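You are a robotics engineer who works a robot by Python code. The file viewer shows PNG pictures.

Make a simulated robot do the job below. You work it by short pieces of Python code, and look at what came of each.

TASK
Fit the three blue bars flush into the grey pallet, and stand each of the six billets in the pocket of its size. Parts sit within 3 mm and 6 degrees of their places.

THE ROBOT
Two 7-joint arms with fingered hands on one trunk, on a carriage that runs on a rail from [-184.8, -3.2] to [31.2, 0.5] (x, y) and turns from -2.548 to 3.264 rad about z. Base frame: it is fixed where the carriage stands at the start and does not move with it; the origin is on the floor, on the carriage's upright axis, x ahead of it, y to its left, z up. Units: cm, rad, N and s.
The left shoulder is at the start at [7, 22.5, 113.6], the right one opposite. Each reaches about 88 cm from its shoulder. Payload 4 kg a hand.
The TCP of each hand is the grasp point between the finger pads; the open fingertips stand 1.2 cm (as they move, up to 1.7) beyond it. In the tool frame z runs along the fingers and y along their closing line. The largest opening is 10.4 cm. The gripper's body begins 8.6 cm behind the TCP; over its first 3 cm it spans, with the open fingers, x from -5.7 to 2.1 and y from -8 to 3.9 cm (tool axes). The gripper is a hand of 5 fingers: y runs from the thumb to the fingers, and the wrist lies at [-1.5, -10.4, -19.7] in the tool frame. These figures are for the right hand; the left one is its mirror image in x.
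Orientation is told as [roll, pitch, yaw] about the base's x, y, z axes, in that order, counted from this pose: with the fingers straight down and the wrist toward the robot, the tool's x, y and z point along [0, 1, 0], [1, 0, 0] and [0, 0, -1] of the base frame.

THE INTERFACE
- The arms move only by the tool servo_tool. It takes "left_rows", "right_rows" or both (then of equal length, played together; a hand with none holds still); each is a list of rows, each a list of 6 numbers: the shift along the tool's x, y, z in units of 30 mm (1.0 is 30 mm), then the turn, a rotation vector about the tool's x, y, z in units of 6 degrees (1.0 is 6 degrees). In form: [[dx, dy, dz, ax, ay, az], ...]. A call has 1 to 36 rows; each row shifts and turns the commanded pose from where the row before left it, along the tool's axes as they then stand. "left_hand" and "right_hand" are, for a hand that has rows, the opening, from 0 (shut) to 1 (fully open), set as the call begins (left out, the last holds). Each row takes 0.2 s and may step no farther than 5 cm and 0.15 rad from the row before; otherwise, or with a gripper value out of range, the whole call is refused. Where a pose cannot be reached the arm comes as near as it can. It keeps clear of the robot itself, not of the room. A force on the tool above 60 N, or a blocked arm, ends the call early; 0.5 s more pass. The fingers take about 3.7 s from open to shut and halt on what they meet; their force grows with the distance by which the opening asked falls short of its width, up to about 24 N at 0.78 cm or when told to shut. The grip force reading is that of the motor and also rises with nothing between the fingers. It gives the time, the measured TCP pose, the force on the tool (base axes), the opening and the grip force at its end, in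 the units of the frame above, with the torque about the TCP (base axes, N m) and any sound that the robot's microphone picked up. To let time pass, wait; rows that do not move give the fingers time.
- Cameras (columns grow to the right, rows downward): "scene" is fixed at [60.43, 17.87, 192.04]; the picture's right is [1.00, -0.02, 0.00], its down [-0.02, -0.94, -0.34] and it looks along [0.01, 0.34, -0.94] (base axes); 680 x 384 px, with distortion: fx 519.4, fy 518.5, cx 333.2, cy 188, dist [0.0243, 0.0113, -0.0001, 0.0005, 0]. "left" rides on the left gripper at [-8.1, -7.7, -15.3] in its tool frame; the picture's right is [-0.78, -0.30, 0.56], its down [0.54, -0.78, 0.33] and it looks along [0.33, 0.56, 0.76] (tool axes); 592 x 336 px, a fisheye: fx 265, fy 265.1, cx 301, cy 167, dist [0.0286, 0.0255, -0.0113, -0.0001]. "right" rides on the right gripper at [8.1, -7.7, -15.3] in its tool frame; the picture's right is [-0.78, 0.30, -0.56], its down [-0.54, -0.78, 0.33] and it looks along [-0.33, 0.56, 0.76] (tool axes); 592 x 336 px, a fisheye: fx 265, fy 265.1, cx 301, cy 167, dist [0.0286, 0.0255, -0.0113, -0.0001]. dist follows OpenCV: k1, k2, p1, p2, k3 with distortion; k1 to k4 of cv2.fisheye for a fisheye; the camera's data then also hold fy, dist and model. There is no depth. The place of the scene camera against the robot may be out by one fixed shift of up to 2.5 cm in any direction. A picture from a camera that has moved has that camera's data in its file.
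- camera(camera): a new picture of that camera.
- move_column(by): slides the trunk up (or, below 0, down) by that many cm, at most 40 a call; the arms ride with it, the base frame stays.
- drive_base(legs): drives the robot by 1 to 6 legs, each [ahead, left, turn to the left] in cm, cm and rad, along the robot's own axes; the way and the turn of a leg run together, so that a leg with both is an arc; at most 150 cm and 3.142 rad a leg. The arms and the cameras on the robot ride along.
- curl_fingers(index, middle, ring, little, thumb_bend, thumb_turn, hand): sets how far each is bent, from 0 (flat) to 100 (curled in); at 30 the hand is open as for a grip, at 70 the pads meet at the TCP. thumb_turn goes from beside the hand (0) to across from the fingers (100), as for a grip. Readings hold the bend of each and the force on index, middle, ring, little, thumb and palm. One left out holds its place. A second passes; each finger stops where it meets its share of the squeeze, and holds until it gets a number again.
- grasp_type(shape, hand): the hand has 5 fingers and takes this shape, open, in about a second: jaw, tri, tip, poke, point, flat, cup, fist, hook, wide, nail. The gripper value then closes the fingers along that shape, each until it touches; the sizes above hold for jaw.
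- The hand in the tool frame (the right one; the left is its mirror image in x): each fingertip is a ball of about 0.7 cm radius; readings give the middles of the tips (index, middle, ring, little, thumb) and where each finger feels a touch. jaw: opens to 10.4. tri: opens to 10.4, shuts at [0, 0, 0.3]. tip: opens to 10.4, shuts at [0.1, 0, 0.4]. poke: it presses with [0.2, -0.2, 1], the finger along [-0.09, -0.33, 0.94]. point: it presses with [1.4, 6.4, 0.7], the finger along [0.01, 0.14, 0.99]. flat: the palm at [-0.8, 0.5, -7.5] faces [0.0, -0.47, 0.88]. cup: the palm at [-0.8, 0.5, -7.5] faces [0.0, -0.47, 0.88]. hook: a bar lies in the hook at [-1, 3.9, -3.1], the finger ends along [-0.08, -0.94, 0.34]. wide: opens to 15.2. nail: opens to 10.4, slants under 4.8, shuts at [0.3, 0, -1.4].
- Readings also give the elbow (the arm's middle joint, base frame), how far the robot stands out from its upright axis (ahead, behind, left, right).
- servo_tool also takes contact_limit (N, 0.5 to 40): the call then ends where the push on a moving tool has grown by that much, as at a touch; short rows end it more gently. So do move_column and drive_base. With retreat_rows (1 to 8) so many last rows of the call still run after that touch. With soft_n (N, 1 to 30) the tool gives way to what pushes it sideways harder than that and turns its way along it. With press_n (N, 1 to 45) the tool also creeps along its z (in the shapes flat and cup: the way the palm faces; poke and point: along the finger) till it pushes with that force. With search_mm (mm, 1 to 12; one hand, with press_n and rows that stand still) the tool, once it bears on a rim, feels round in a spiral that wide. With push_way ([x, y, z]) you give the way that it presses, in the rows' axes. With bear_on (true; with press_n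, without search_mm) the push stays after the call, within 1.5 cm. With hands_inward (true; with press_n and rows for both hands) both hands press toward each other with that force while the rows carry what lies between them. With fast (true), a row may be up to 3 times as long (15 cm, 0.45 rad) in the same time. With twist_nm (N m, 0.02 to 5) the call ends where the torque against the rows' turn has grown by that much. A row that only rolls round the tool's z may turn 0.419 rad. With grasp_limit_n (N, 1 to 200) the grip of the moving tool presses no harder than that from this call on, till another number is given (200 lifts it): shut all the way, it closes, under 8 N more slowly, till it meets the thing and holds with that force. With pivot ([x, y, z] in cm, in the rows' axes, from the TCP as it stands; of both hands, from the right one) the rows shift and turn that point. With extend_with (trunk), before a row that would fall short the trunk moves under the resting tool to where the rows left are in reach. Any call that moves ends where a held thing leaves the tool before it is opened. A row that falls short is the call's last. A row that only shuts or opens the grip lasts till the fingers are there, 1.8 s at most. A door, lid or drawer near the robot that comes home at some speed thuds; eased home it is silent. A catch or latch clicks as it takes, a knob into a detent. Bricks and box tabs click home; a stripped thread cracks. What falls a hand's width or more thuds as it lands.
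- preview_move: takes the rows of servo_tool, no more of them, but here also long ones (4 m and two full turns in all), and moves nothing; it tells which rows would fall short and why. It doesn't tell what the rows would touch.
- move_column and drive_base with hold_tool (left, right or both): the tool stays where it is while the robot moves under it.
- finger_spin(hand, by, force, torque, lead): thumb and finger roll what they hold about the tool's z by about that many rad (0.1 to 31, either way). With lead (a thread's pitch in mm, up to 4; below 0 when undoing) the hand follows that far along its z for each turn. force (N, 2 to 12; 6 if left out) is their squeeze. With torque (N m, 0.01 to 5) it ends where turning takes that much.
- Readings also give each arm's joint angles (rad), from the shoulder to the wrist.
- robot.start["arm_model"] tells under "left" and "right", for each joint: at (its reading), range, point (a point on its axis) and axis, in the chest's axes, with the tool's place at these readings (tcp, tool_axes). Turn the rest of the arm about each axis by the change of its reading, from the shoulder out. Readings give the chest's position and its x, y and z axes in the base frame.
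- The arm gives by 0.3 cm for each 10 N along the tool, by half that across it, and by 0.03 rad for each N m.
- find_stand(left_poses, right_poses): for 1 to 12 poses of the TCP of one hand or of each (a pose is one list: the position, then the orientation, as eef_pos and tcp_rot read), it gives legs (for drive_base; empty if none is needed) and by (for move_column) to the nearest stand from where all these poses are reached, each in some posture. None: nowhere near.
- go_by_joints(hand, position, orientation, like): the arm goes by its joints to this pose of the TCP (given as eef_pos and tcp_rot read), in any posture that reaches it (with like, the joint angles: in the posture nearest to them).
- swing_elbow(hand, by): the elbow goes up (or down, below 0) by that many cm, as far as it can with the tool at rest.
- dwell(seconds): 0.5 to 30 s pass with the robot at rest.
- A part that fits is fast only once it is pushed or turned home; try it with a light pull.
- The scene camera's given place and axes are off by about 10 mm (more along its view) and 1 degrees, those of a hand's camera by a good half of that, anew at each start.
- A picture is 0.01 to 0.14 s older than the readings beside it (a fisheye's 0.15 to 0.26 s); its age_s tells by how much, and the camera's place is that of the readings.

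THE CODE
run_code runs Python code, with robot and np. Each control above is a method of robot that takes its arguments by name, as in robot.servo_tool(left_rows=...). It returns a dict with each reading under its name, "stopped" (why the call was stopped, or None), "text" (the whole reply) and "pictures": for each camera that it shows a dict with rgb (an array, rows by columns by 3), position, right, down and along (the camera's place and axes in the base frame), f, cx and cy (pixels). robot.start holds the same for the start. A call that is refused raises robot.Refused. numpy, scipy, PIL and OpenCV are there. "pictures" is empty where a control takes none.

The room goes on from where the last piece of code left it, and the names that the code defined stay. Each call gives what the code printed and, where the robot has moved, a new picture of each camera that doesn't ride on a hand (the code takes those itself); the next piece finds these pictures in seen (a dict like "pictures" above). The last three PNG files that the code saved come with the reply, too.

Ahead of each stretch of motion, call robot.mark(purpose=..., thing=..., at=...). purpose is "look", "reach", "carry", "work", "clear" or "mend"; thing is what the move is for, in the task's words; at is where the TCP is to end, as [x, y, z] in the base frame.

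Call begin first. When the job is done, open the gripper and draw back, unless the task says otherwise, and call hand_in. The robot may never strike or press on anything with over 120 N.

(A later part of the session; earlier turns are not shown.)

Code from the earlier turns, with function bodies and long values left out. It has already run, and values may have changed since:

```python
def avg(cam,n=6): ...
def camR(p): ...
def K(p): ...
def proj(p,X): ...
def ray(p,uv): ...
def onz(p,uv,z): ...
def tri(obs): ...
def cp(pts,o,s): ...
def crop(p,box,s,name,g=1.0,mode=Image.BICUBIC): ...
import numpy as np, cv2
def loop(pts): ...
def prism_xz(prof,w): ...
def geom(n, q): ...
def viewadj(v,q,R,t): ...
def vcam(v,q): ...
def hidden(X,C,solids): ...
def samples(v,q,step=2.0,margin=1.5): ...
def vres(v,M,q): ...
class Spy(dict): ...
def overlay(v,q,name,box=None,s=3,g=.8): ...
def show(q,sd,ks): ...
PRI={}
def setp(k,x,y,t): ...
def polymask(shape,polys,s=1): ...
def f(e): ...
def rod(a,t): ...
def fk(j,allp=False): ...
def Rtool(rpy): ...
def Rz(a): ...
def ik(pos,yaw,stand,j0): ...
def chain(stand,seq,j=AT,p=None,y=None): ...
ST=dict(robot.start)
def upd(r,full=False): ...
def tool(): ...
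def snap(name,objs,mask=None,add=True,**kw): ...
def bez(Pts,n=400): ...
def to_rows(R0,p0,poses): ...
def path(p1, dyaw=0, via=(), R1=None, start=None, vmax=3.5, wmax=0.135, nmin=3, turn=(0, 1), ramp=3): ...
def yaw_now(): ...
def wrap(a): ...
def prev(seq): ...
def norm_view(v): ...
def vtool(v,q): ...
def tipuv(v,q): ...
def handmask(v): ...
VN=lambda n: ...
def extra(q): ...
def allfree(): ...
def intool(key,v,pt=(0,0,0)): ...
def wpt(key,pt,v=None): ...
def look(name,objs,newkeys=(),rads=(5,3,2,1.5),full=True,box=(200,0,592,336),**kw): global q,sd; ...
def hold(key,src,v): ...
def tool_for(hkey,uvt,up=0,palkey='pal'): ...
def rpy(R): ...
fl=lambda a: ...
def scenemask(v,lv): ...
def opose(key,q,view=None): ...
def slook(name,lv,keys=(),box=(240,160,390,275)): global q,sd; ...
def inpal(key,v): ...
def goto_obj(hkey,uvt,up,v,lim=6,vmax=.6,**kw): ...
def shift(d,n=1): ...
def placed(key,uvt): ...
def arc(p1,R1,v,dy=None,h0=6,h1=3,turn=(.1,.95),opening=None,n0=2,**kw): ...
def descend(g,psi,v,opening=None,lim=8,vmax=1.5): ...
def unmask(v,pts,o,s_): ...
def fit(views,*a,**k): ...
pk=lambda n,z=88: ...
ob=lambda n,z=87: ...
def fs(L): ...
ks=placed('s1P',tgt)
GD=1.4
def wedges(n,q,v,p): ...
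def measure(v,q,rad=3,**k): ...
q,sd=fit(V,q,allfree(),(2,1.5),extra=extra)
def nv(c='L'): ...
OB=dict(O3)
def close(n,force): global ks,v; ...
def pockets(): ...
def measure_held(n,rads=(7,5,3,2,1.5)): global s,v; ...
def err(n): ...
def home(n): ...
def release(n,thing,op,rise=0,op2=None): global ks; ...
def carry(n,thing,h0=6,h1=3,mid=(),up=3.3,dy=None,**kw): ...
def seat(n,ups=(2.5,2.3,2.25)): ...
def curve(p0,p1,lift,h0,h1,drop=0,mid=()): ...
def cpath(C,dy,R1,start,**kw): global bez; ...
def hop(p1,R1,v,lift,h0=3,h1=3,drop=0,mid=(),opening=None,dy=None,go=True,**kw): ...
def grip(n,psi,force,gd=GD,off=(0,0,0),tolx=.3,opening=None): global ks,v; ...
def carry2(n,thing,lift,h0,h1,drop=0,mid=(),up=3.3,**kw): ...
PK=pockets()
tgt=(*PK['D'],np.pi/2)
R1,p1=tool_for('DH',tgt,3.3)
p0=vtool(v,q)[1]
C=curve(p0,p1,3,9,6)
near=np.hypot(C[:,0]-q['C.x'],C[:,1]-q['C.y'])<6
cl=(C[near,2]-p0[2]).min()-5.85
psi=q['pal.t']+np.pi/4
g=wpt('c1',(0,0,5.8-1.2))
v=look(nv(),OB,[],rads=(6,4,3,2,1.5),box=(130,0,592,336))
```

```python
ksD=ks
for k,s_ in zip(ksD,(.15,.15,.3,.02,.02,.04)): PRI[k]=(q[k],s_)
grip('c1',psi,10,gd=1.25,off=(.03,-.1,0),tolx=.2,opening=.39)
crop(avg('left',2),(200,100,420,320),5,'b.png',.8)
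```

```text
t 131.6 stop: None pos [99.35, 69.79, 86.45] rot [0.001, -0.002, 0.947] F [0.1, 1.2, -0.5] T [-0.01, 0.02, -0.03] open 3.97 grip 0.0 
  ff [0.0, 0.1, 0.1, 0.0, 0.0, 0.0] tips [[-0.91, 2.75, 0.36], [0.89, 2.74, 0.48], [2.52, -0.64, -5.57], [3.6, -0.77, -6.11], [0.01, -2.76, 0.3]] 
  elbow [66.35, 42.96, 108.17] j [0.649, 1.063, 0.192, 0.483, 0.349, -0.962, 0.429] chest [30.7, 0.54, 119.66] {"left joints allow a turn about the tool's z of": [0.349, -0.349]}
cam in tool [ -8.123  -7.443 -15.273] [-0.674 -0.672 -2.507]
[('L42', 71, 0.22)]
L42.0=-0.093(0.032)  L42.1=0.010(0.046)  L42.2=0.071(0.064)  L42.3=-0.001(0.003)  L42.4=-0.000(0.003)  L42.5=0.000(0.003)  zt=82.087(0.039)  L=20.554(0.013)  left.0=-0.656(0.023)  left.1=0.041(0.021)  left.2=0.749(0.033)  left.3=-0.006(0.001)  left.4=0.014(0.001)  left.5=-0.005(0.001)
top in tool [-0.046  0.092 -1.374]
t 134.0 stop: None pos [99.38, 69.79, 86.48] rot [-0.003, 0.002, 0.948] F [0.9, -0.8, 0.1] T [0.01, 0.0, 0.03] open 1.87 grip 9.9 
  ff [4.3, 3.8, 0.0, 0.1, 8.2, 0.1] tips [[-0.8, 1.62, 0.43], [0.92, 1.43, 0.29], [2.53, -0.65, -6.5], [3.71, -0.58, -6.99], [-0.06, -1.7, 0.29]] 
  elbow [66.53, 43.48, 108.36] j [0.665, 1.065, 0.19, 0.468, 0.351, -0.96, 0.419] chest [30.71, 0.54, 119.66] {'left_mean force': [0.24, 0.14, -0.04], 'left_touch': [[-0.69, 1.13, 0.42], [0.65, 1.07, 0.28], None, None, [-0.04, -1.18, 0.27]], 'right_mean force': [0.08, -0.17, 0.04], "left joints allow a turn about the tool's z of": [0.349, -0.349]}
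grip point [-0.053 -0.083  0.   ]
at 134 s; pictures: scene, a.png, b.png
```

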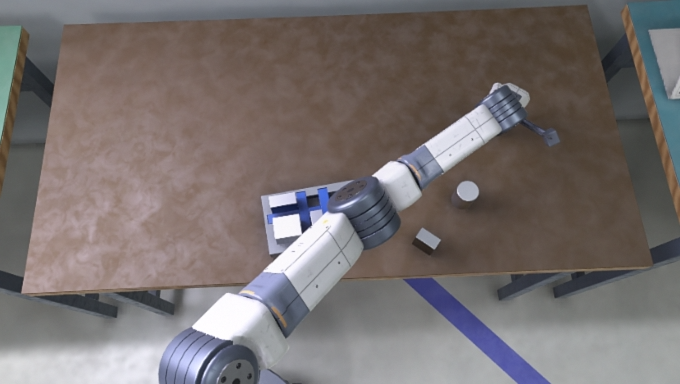

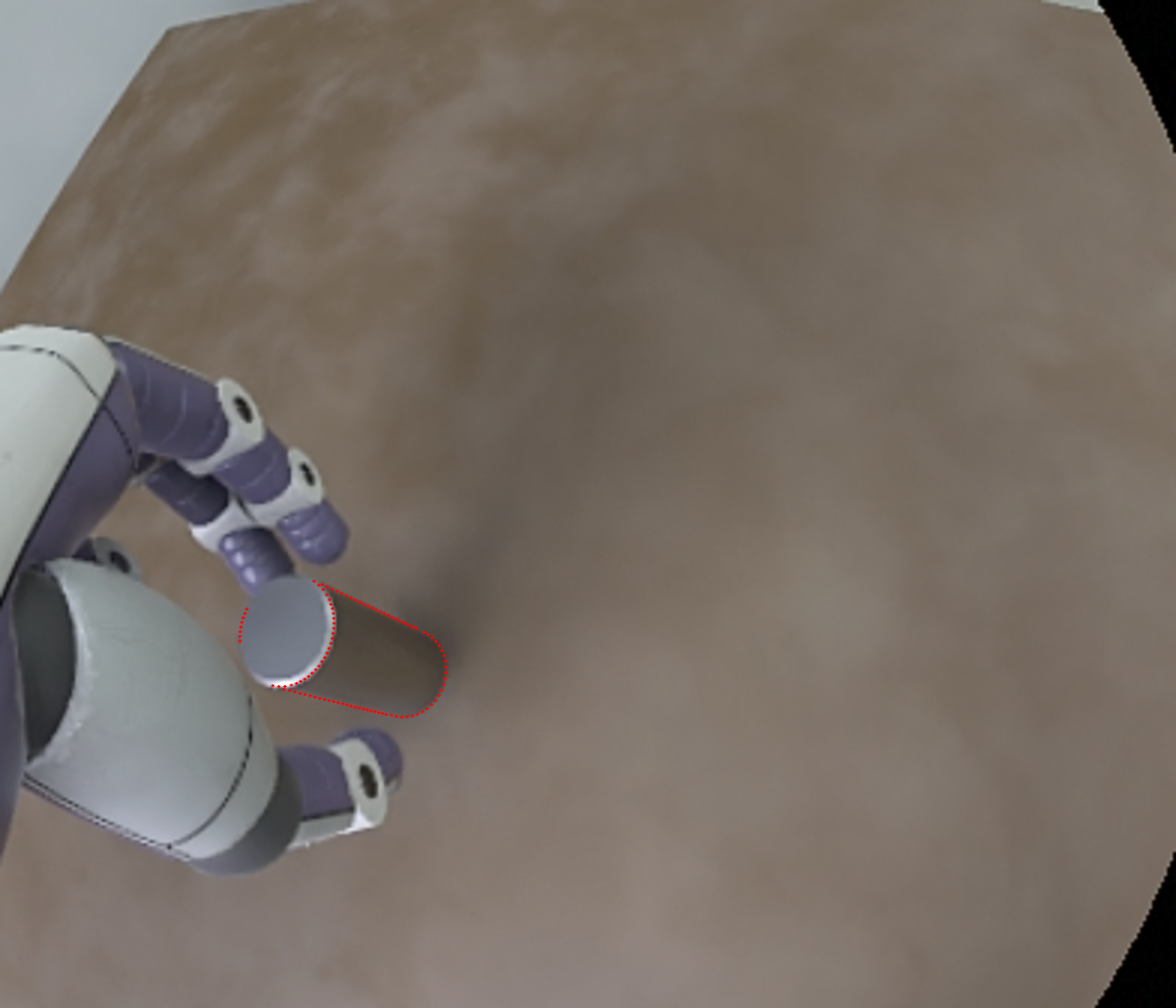

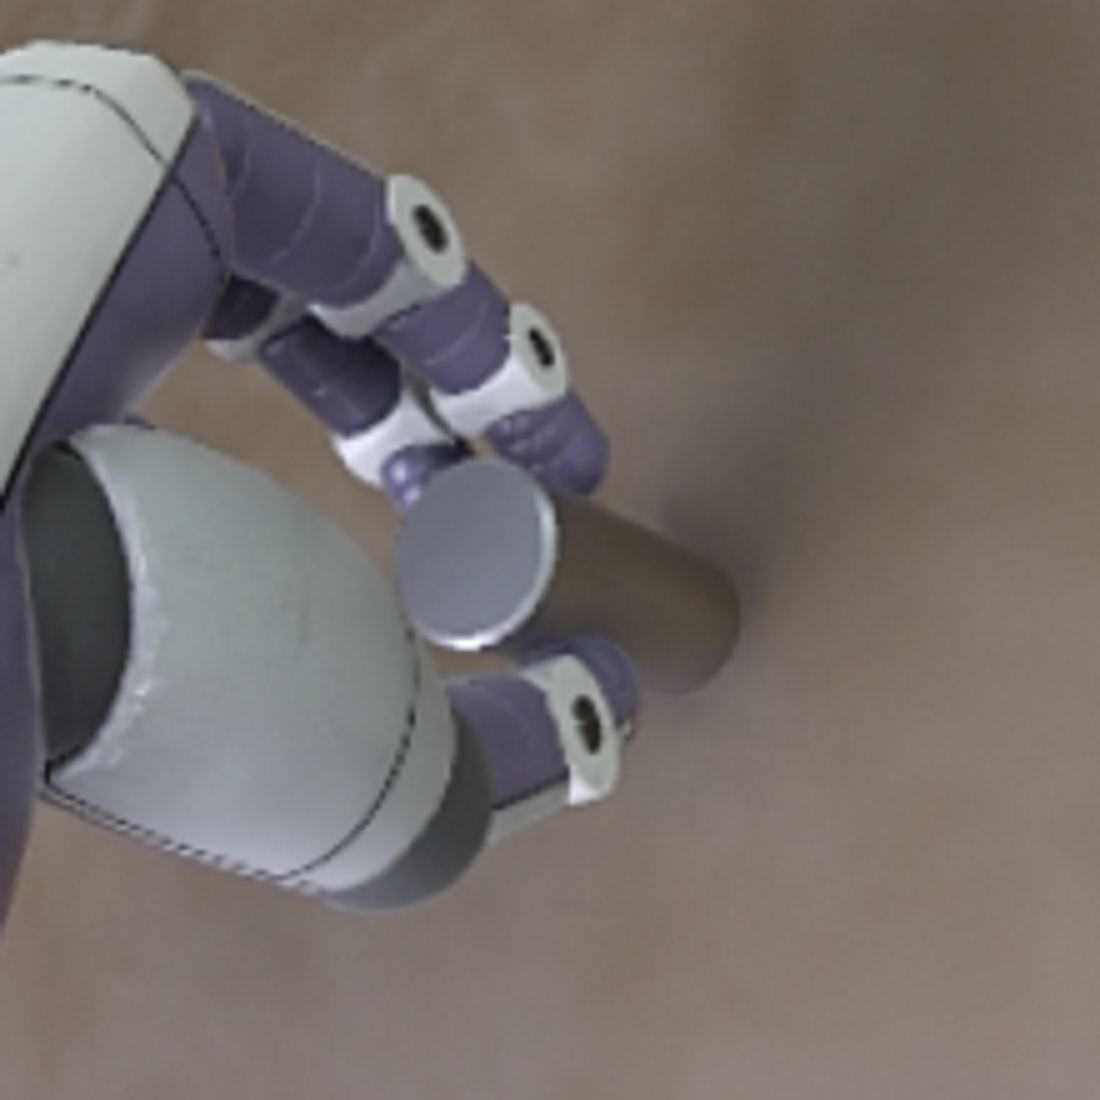

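```python
PK=pockets();tgt=(*PK['c1'],3*np.pi/4)
R1,p1=tool_for('c1H',tgt,3.5)
robot.mark(purpose='carry',thing='thin round billet',at=fl(p1-[0,0,3.5]))
r=upd(robot.move_column(by=10));assert not r['stopped'] and ST['left_opening']>1.5
hop(p1,R1,None,0,0,4,vmax=3,ramp=4);measure_held('c1')
crop(v['pic'],(230,140,400,290),7,'c.png',.7)
```

```text
t 136.0 stop: None pos [99.32, 69.9, 96.35] rot [-0.003, 0.004, 0.948] F [0.5, -0.2, -2.9] T [-0.01, -0.02, 0.0] open 1.85 grip 10.2 
  ff [4.2, 3.7, 0.0, 0.0, 8.0, 0.0] tips [[-0.8, 1.62, 0.43], [0.96, 1.54, 0.34], [2.45, -0.39, -6.61], [3.71, -0.58, -6.99], [-0.06, -1.7, 0.29]] 
  elbow [66.37, 43.08, 118.22] j [0.674, 1.066, 0.173, 0.456, 0.361, -0.953, 0.419] chest [30.76, 0.57, 129.74] {'left_touch': [[-0.76, 1.13, 0.35], [0.74, 1.1, 0.45], None, None, [-0.01, -1.23, 0.28]]}
19 [57.371 53.316 91.004] -0.0 every row is in reach
t 140.3 stop: None pos [57.26, 53.26, 91.05] rot [-0.007, -0.003, 0.939] F [0.0, -0.5, -2.0] T [0.02, -0.02, -0.01] open 1.83 grip 10.0 
  ff [5.0, 3.9, 0.1, 0.1, 8.6, 0.0] tips [[-0.74, 1.6, 0.47], [0.96, 1.54, 0.34], [2.45, -0.39, -6.61], [3.71, -0.58, -6.99], [-0.06, -1.7, 0.29]] 
  elbow [22.49, 29.89, 106.72] j [-0.85, 0.002, 1.175, 2.218, 0.489, -1.155, 0.494] chest [30.73, 0.58, 129.82] {'left_touch': [[-0.64, 1.1, 0.46], [0.69, 1.1, 0.36], None, None, [0.12, -1.12, 0.3]], "left joints allow a turn about the tool's z of": [3.84, -4.363]}
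cam in tool [ -8.294  -7.383 -15.185] [-0.678 -0.673 -2.506]
[('L43', 967, 0.22)]
L43.0=-0.005(0.005)  L43.1=0.030(0.006)  L43.2=0.020(0.010)  L43.3=0.002(0.001)  L43.4=-0.001(0.001)  L43.5=-0.001(0.000)  c1H.x=0.034(0.061)  c1H.y=0.082(0.080)  c1H.z=-4.202(0.223)  c1H.r=0.011(0.006)  c1H.p=-0.027(0.012)  zt=82.087(0.000)  L=20.554(0.000)  left.0=-0.656(0.000)  left.1=0.041(0.000)  left.2=0.749(0.000)  left.3=-0.006(0.000)  left.4=0.014(0.000)  left.5=-0.005(0.000)
c1H.x=0.082(0.029)  c1H.y=0.023(0.033)  c1H.z=-4.395(0.054)  c1H.r=0.013(0.006)  c1H.p=-0.021(0.008)
(array([0.434, 3.429, 3.585]), array([ 0.01 , -0.017,  2.352])) [0.51  3.345 2.356] grip pt [-0.011 -0.035  0.03 ]
at 140 s; pictures: scene, b.png, a.png, c.png
```

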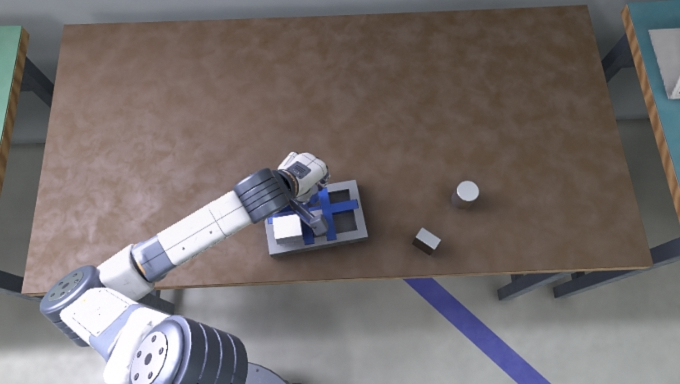

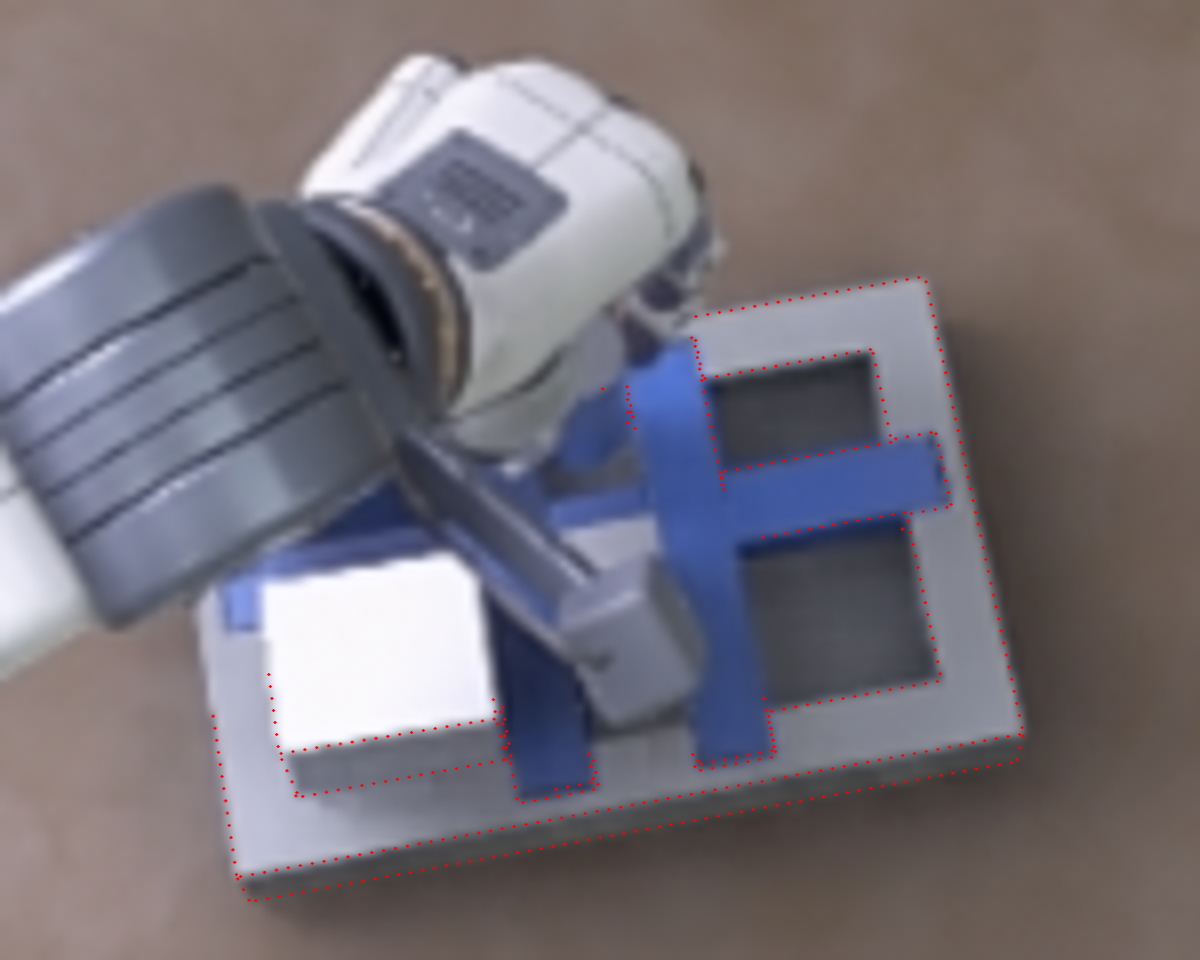

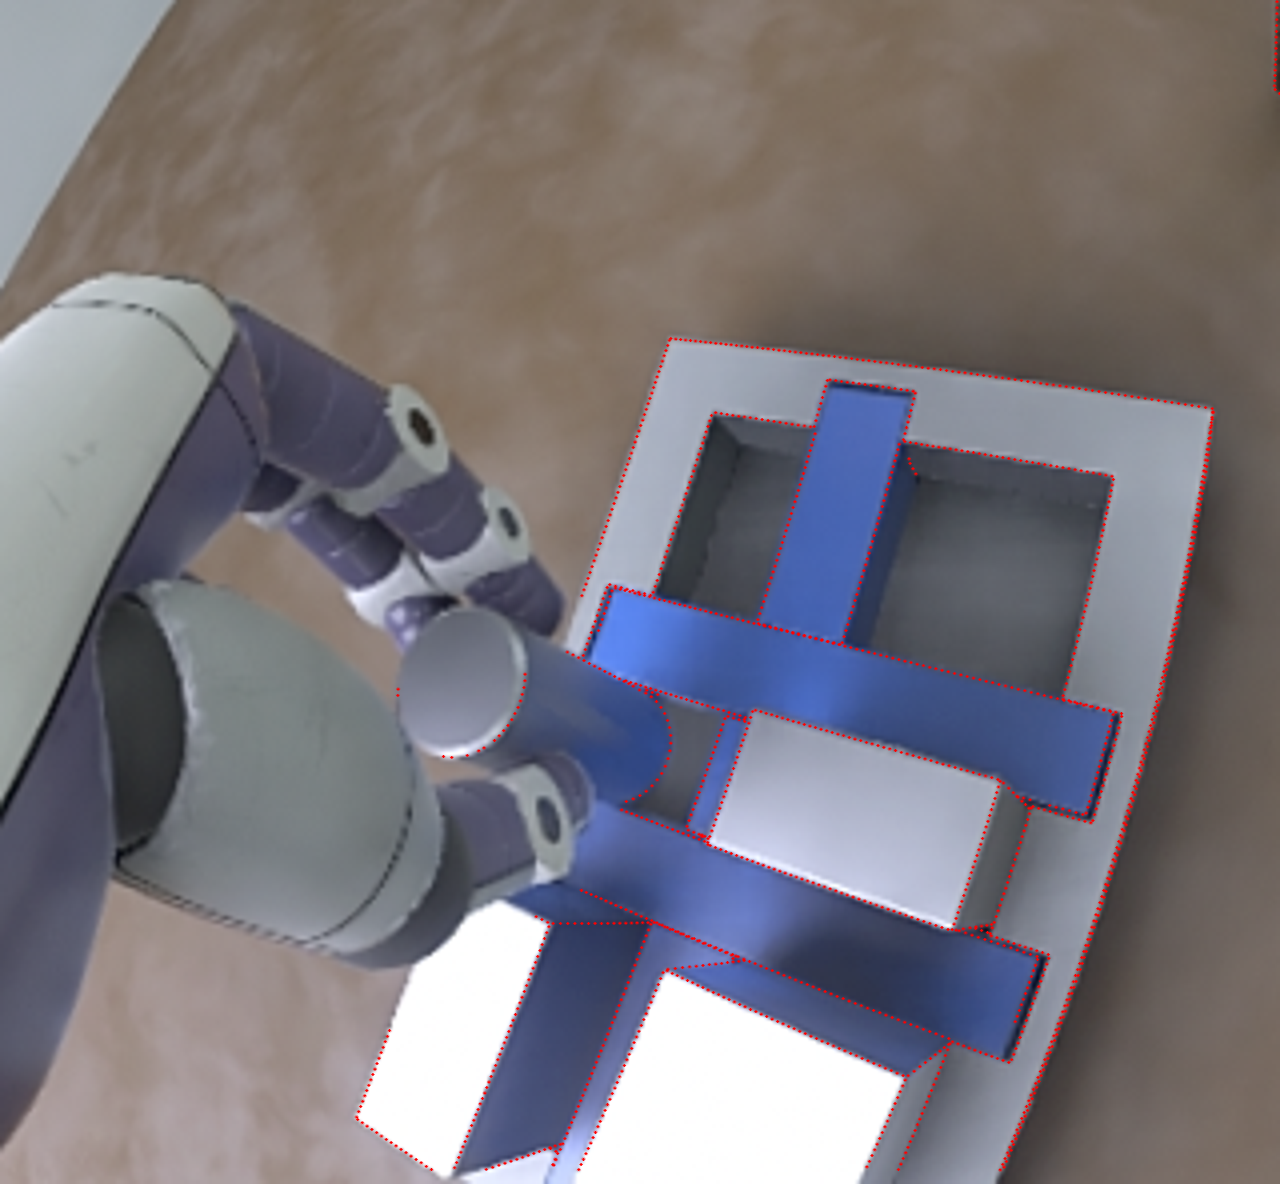

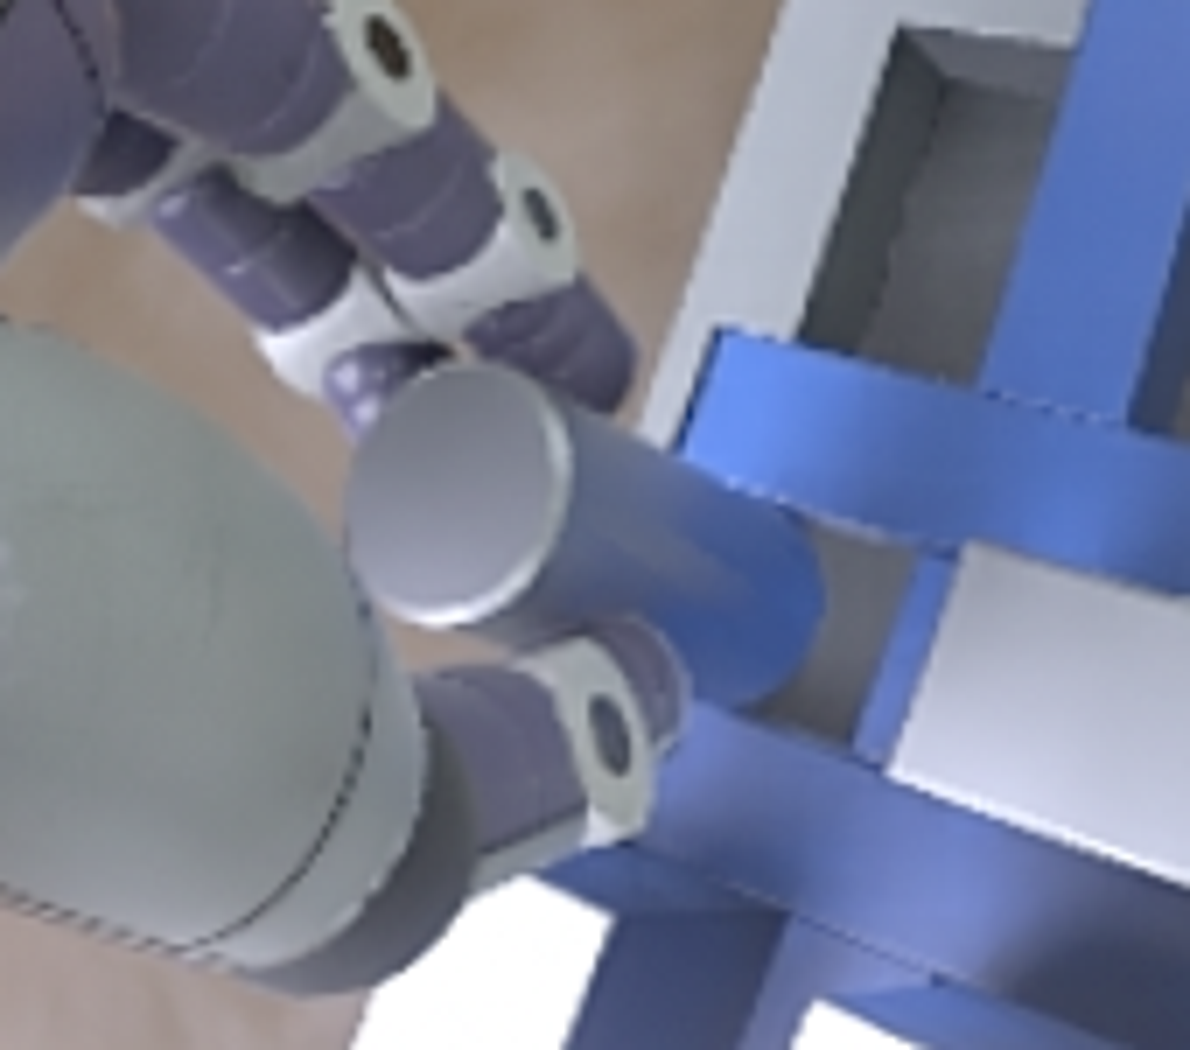

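```python
seat('c1',(2.4,2.3,2.25))
```

```text
delta [ 0.001 -0.063 -1.185] [-0.002 -0.02   0.005]
t 141.2 stop: None pos [57.35, 53.42, 89.85] rot [-0.021, -0.013, 0.948] F [-0.1, -0.5, -1.7] T [0.03, 0.01, -0.01] open 1.83 grip 10.1 
  ff [5.0, 3.9, 0.0, 0.0, 8.5, 0.0] tips [[-0.74, 1.6, 0.47], [0.96, 1.54, 0.34], [2.45, -0.39, -6.61], [3.71, -0.58, -6.99], [-0.06, -1.7, 0.29]] 
  elbow [22.28, 28.73, 106.48] j [-0.834, -0.019, 1.161, 2.194, 0.473, -1.112, 0.489] chest [30.73, 0.58, 129.82] {'left_touch': [[-0.62, 1.04, 0.38], [0.69, 1.11, 0.41], None, None, [0.1, -1.16, 0.31]], "left joints allow a turn about the tool's z of": [3.84, -4.363]}
cam in tool [ -8.282  -7.577 -15.219] [-0.676 -0.672 -2.507]
[('L44', 948, 0.17)]
L44.0=-0.014(0.004)  L44.1=-0.065(0.005)  L44.2=0.177(0.009)  L44.3=0.000(0.001)  L44.4=0.005(0.001)  L44.5=-0.003(0.000)  c1H.x=0.027(0.060)  c1H.y=0.093(0.081)  c1H.z=-4.208(0.223)  c1H.r=0.013(0.005)  c1H.p=-0.027(0.012)  zt=82.079(0.000)  L=20.553(0.000)  left.0=-0.649(0.000)  left.1=0.042(0.000)  left.2=0.757(0.000)  left.3=-0.006(0.000)  left.4=0.014(0.000)  left.5=-0.005(0.000)
c1H.x=0.076(0.025)  c1H.y=0.031(0.028)  c1H.z=-4.389(0.053)  c1H.r=0.014(0.004)  c1H.p=-0.021(0.006)
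(array([0.497, 3.376, 2.551]), array([ 0.004, -0.006,  2.357])) [0.51  3.345 2.356] grip pt [-0.019 -0.031  0.036]
delta [-0.013 -0.027 -2.851] [-0.    -0.007 -0.001]
t 143.7 stop: stopped in row 9 (left hand): the force on the tool changed by as much as was asked; the commanded pose now lies on the row's line, as far along as the tool got pos [57.47, 53.42, 87.43] rot [-0.026, -0.017, 0.947] F [1.8, 0.0, -2.8] T [-0.03, 0.02, 0.01] open 1.87 grip 10.5 
  ff [5.8, 3.8, 0.1, 0.0, 8.9, 0.1] tips [[-0.74, 1.58, 0.39], [0.89, 1.55, 0.27], [2.45, -0.39, -6.61], [3.71, -0.58, -6.99], [0.1, -1.72, 0.35]] 
  elbow [21.91, 29.14, 106.87] j [-0.869, -0.009, 1.087, 2.142, 0.44, -1.018, 0.545] chest [30.81, 0.56, 129.59] {'left_touch': [[-0.66, 1.12, 0.43], [0.78, 1.11, 0.27], None, None, [0.1, -1.25, 0.24]], "left joints allow a turn about the tool's z of": [3.84, -4.363], 'stopped in row 9 (left hand)': "the force on the tool changed by as much as was asked; the commanded pose now lies on the row's line, as far along as the tool got"}
cam in tool [ -8.186  -7.539 -15.373] [-0.675 -0.671 -2.507]
[('L45', 886, 0.16)]
L45.0=-0.017(0.003)  L45.1=-0.021(0.004)  L45.2=-0.049(0.007)  L45.3=-0.001(0.001)  L45.4=-0.001(0.001)  L45.5=0.001(0.000)  c1H.x=0.013(0.167)  c1H.y=-0.017(0.205)  c1H.z=-4.236(0.289)  c1H.r=-0.006(0.024)  c1H.p=-0.016(0.025)  zt=82.069(0.000)  L=20.552(0.000)  left.0=-0.644(0.000)  left.1=0.043(0.000)  left.2=0.762(0.000)  left.3=-0.006(0.000)  left.4=0.014(0.000)  left.5=-0.005(0.000)
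c1H.x=0.068(0.024)  c1H.y=0.034(0.028)  c1H.z=-4.376(0.052)  c1H.r=0.014(0.004)  c1H.p=-0.020(0.005)
(array([ 0.648,  3.417, -0.005]), array([-0.003,  0.007,  2.36 ])) [0.51  3.345 2.356] grip pt [-0.019 -0.026  0.048]
at 144 s; pictures: scene, b.png, a.png
```

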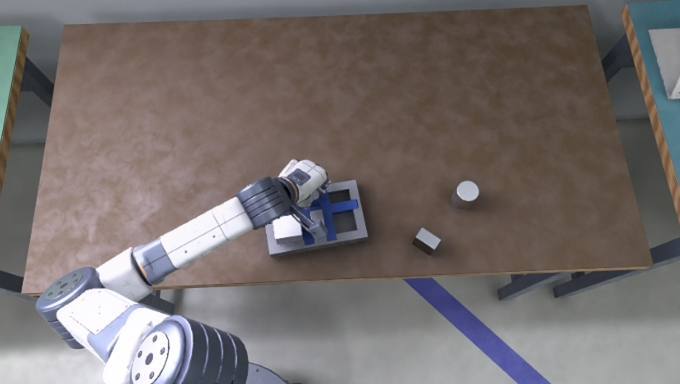

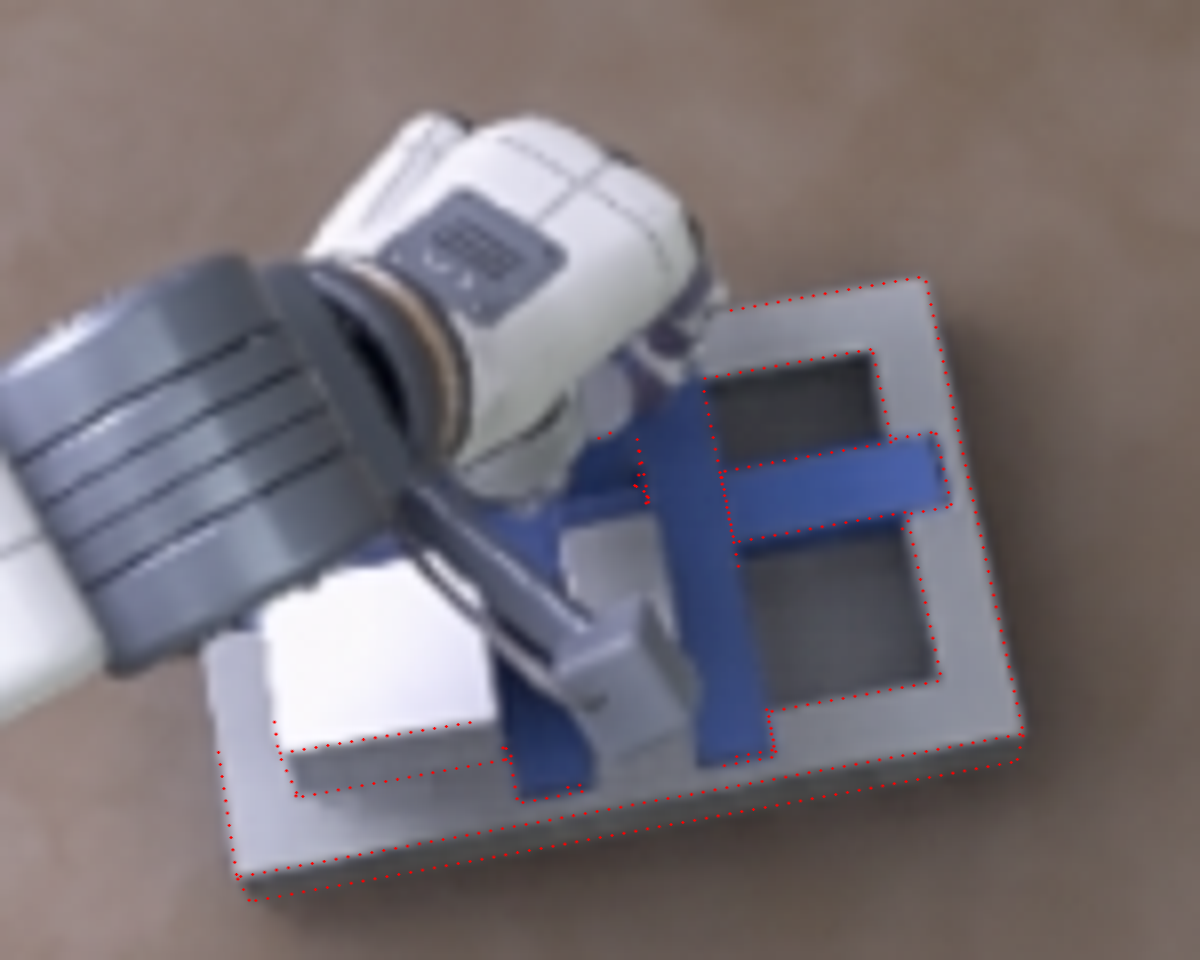

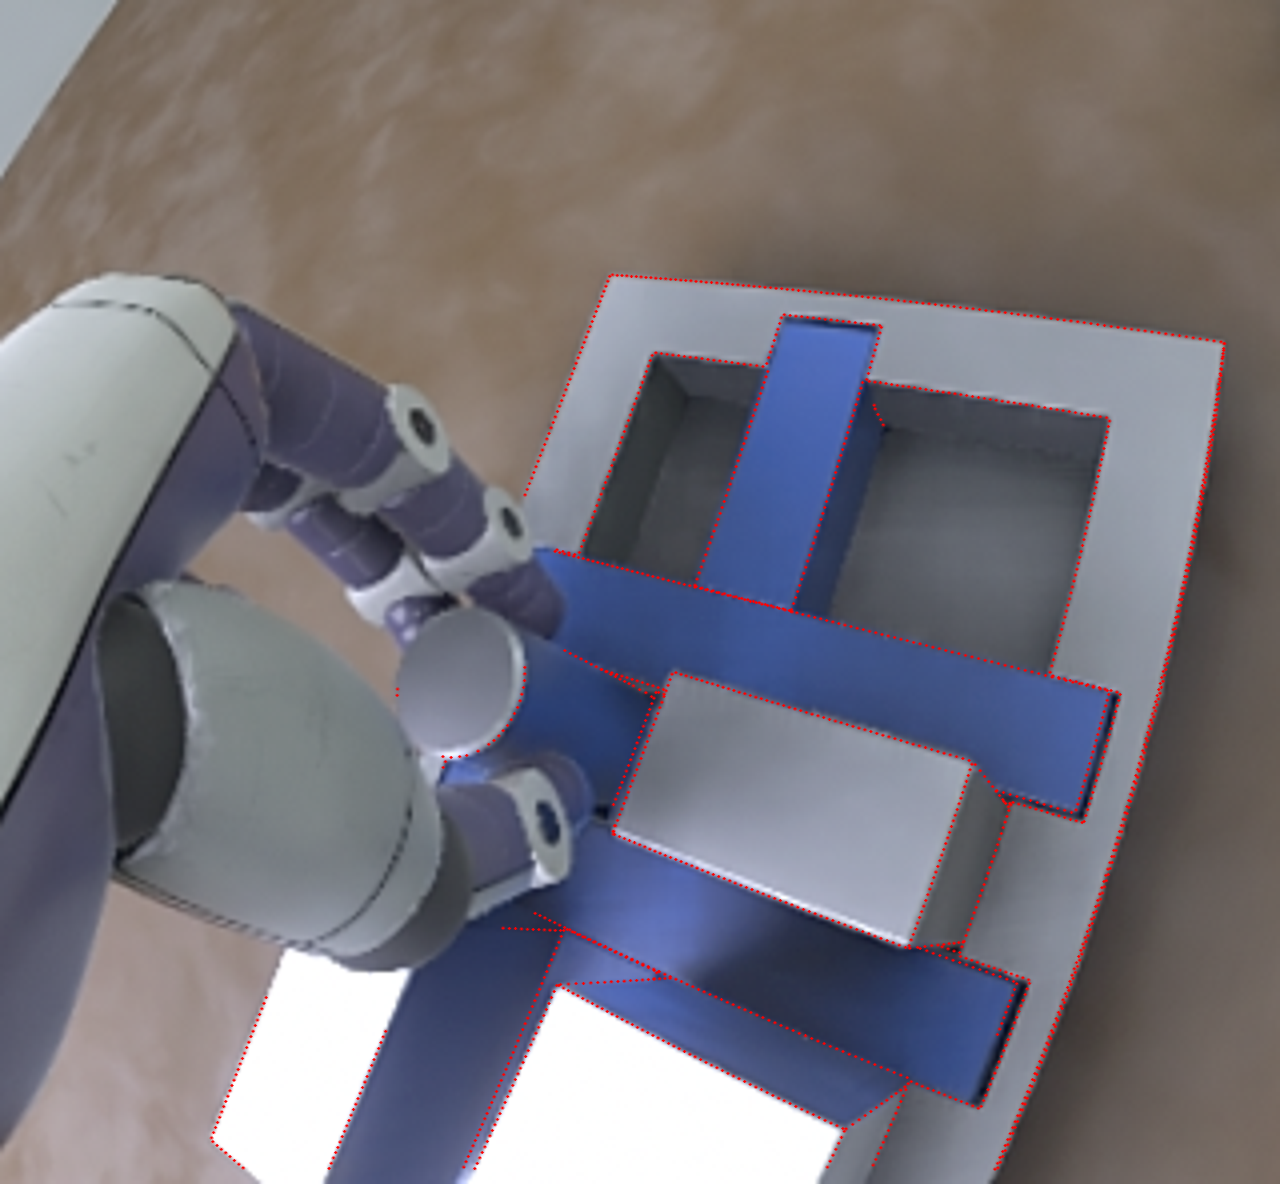

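```python
def setpri(ks):
    for k,s_ in zip(ks,(.2,.2,.3,.02,.02,.05)): PRI[k]=(q[k],s_)
release('c1','thin round billet',.315);setpri(ks)
g=wpt('C',(0,0,5.8-GD));psi=q['C.t']+np.pi/2
robot.mark(purpose='reach',thing='second short flat billet',at=fl(g))
hop(g+[0,0,4.4],Rtool([0,0,psi]),v,4.0,h0=2,h1=3,ramp=4)
v=look(nv(),OB,[],rads=(6,4,3,2,1.5),box=(130,0,592,336));s=slook(nv('S'),v,ks+ksD,box=(240,145,390,265));print(intool('C',v,(0,0,5.8)))
```

```text
t 145.1 stop: None pos [57.45, 53.41, 87.43] rot [-0.026, -0.018, 0.949] F [-0.2, 0.0, 0.0] T [-0.03, -0.01, -0.02] open 3.36 grip 0.1 
  ff [0.1, 0.1, 0.1, 0.0, 0.0, 0.1] tips [[-0.74, 2.32, 0.4], [0.94, 2.28, 0.52], [2.43, -0.73, -5.76], [3.73, -0.8, -6.41], [0.03, -2.5, 0.3]] 
  elbow [21.91, 29.14, 106.87] j [-0.869, -0.009, 1.087, 2.142, 0.44, -1.016, 0.543] chest [30.79, 0.54, 129.6] {'left_mean force': [0.13, 0.27, -0.35], 'right_mean force': [-0.03, -0.1, 0.01], "left joints allow a turn about the tool's z of": [3.84, -4.363]}
12 [80.537 43.805 90.865] -0.01 every row is in reach
t 148.0 stop: None pos [80.44, 43.55, 90.8] rot [0.004, -0.004, 0.931] F [0.3, 0.0, -0.9] T [0.0, 0.02, -0.03] open 3.36 grip 0.1 
  ff [0.0, 0.0, 0.0, 0.0, 0.0, 0.1] tips [[-0.74, 2.32, 0.4], [0.94, 2.28, 0.52], [2.64, -0.7, -5.44], [3.63, -0.8, -6.2], [0.03, -2.5, 0.3]] 
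  elbow [42.66, 35.87, 100.08] j [-0.325, 0.421, 0.634, 2.049, 0.047, -1.553, 0.869] chest [30.8, 0.54, 129.61] {"left joints allow a turn about the tool's z of": [4.189, -3.316]}
cam in tool [ -8.131  -7.429 -15.362] [-0.675 -0.668 -2.508]
[('L46', 392, 0.14)]
L46.0=-0.031(0.022)  L46.1=0.037(0.023)  L46.2=-0.084(0.023)  L46.3=-0.003(0.001)  L46.4=0.003(0.001)  L46.5=0.002(0.001)  zt=82.067(0.037)  L=20.553(0.012)  left.0=-0.644(0.022)  left.1=0.043(0.021)  left.2=0.765(0.032)  left.3=-0.006(0.001)  left.4=0.014(0.001)  left.5=-0.005(0.001)
c1P.x=0.526(0.095)  c1P.y=3.312(0.128)  c1P.z=-0.041(0.273)  c1P.r=0.002(0.018)  c1P.p=-0.002(0.017)  DP.x=0.585(0.050)  DP.y=-2.234(0.057)  DP.z=-0.034(0.037)  DP.r=-0.003(0.009)  DP.p=-0.006(0.009)  DP.t=1.570(0.002)
(array([0.009, 0.137, 2.881]), array([[-1.   , -0.   ,  0.005],
       [-0.   ,  1.   , -0.001],
       [-0.005, -0.001, -1.   ]]))
at 148 s; pictures: scene, a.png, b.png
```

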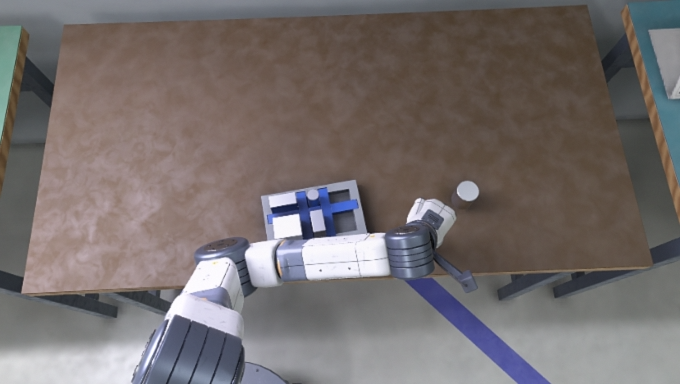

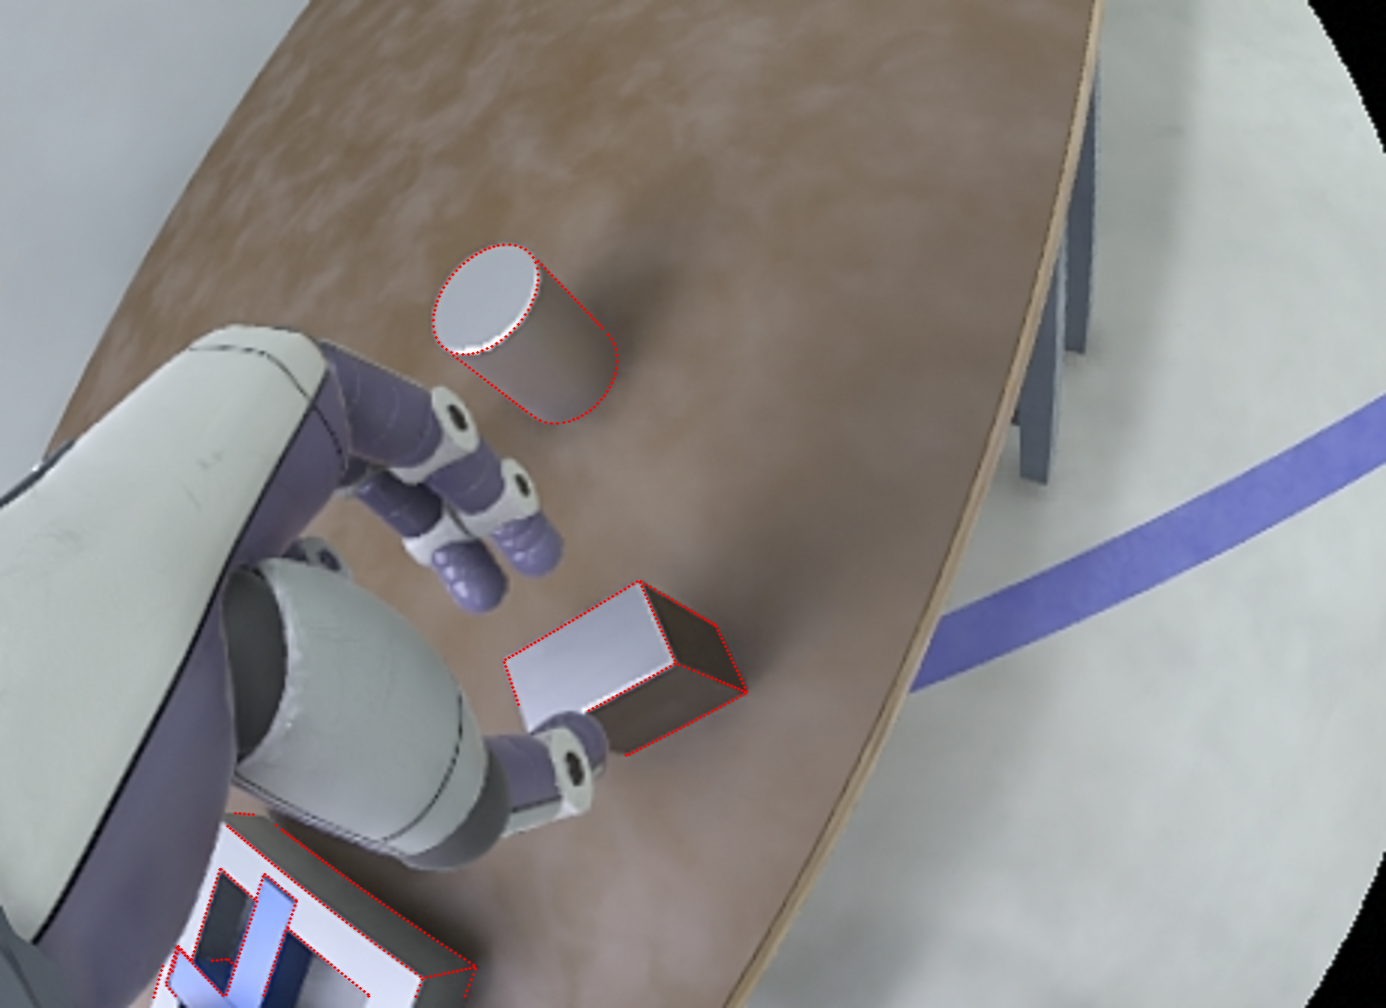

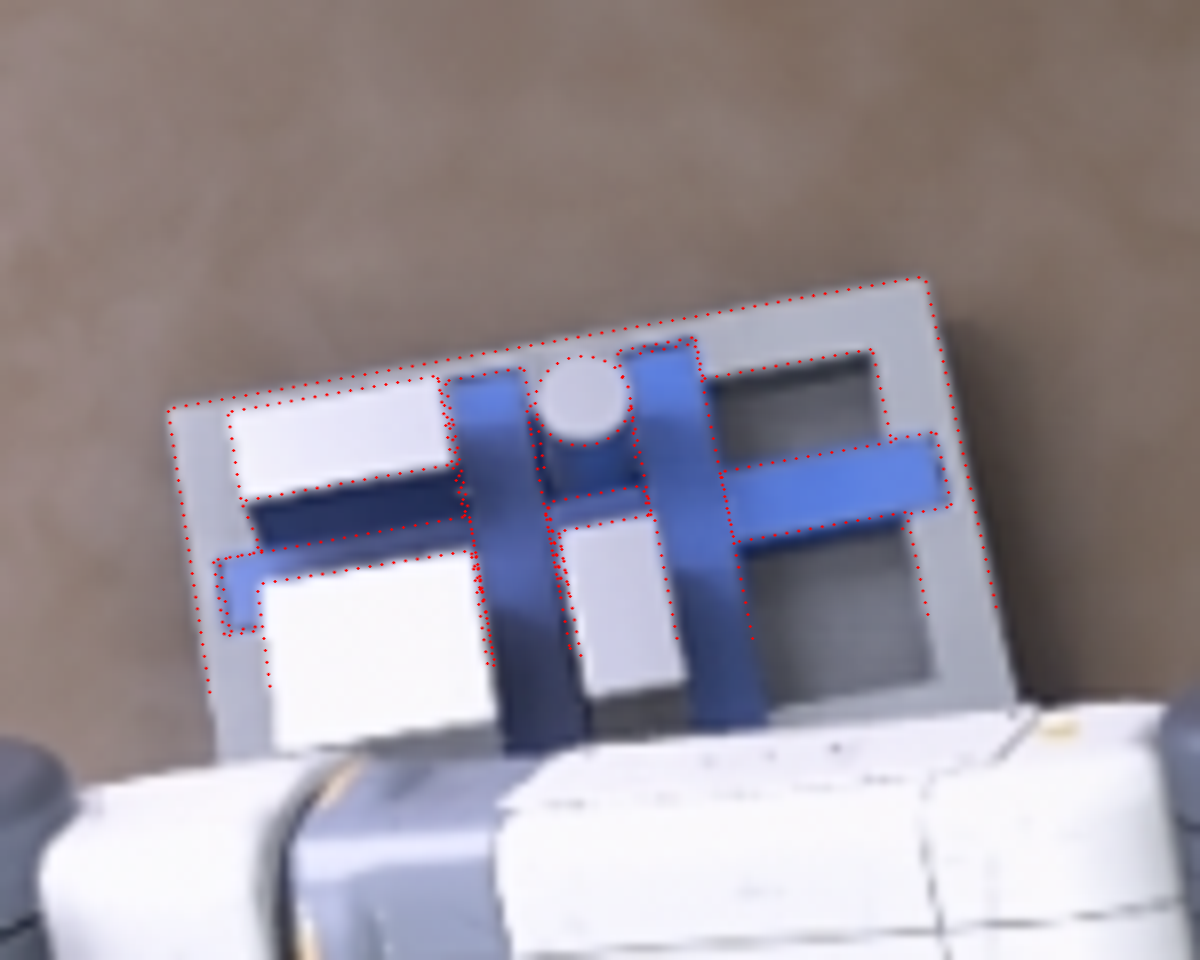

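```python
grip('C',q['C.t']+np.pi/2,16,opening=.39,tolx=.35)
PK=pockets();tgt=(*PK['C'],0.)
carry2('C','second short flat billet',3,4,3)
```

```text
t 150.1 stop: None pos [80.51, 43.85, 86.57] rot [0.004, -0.004, 0.931] F [-0.7, 0.5, -1.0] T [0.01, 0.0, -0.03] open 4.02 grip 0.0 
  ff [0.0, 0.0, 0.0, 0.0, 0.1, 0.0] tips [[-0.83, 2.76, 0.39], [0.96, 2.61, 0.37], [2.64, -0.7, -5.44], [3.63, -0.8, -6.2], [0.04, -2.8, 0.26]] 
  elbow [41.49, 35.36, 100.03] j [-0.339, 0.387, 0.592, 1.951, 0.007, -1.426, 0.901] chest [30.74, 0.53, 129.69] {"left joints allow a turn about the tool's z of": [4.189, -3.316]}
cam in tool [ -8.199  -7.303 -15.362] [-0.673 -0.666 -2.509]
[('L47', 287, 0.13)]
L47.0=0.019(0.021)  L47.1=-0.025(0.022)  L47.2=0.150(0.023)  L47.3=-0.001(0.002)  L47.4=0.002(0.001)  L47.5=0.002(0.001)  zt=82.063(0.037)  L=20.552(0.012)  left.0=-0.644(0.022)  left.1=0.040(0.020)  left.2=0.766(0.032)  left.3=-0.006(0.001)  left.4=0.014(0.001)  left.5=-0.005(0.001)
top in tool [ 0.028 -0.176 -1.123]
t 151.9 stop: None pos [80.51, 43.86, 86.58] rot [0.004, -0.004, 0.931] F [-0.5, -0.1, 0.2] T [0.0, -0.01, -0.02] open 1.92 grip 16.1 
  ff [7.3, 6.9, 0.0, 0.0, 13.9, 0.0] tips [[-0.85, 1.57, 0.38], [0.91, 1.59, 0.44], [2.55, -0.67, -6.2], [3.63, -0.76, -6.68], [0.02, -1.9, 0.26]] 
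  elbow [41.49, 35.36, 100.03] j [-0.339, 0.387, 0.592, 1.953, 0.007, -1.426, 0.901] chest [30.74, 0.54, 129.69] {'left_mean force': [0.34, 0.45, -0.05], 'left_touch': [[-0.92, 1.04, 0.43], [0.91, 1.09, 0.42], None, None, [0.05, -1.4, 0.24]], 'right_mean force': [-0.14, 0.14, 0.08], "left joints allow a turn about the tool's z of": [4.189, -3.316]}
grip point [ 0.021  0.176 -0.   ]
12 [63.05  54.426 91.03 ] 0.8 every row is in reach
t 154.8 stop: None pos [62.73, 54.37, 90.57] rot [0.003, 0.006, 1.726] F [1.0, -0.5, -5.2] T [0.05, -0.02, -0.01] open 1.88 grip 15.8 
  ff [7.0, 6.6, 0.0, 0.0, 13.6, 0.0] tips [[-0.76, 1.5, 0.41], [0.91, 1.59, 0.44], [2.43, -0.38, -6.64], [3.7, -0.61, -7.08], [0.02, -1.9, 0.26]] 
  elbow [35.22, 32.06, 99.69] j [-0.461, 0.201, 1.03, 2.11, -0.098, -1.763, 1.159] chest [30.72, 0.62, 129.7] {'left_touch': [[-0.8, 1.22, 0.38], [0.87, 1.06, 0.39], None, None, [0.03, -1.37, 0.33]], "left joints allow a turn about the tool's z of": [4.712, -3.316]}
cam in tool [ -8.348  -7.509 -15.32 ] [-0.675 -0.67  -2.506]
[('L48', 629, 0.18)]
L48.0=-0.003(0.008)  L48.1=0.033(0.012)  L48.2=-0.058(0.014)  L48.3=0.001(0.002)  L48.4=0.001(0.001)  L48.5=0.002(0.001)  CH.x=-0.009(0.049)  CH.y=0.178(0.065)  CH.z=-4.520(0.196)  CH.r=-0.005(0.008)  CH.p=-0.019(0.006)  CH.t=3.141(0.012)  zt=82.063(0.000)  L=20.552(0.000)  left.0=-0.644(0.000)  left.1=0.040(0.000)  left.2=0.766(0.000)  left.3=-0.006(0.000)  left.4=0.014(0.000)  left.5=-0.005(0.000)
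CH.x=0.017(0.024)  CH.y=0.139(0.028)  CH.z=-4.645(0.056)  CH.r=-0.007(0.005)  CH.p=-0.018(0.005)  CH.t=3.136(0.010)
(array([5.951, 3.481, 2.848]), array([-0.013, -0.013, -0.007])) [6.175 3.347 0.   ] grip pt [0.099 0.104 0.031]
at 155 s; pictures: scene, b.png, a.png
```

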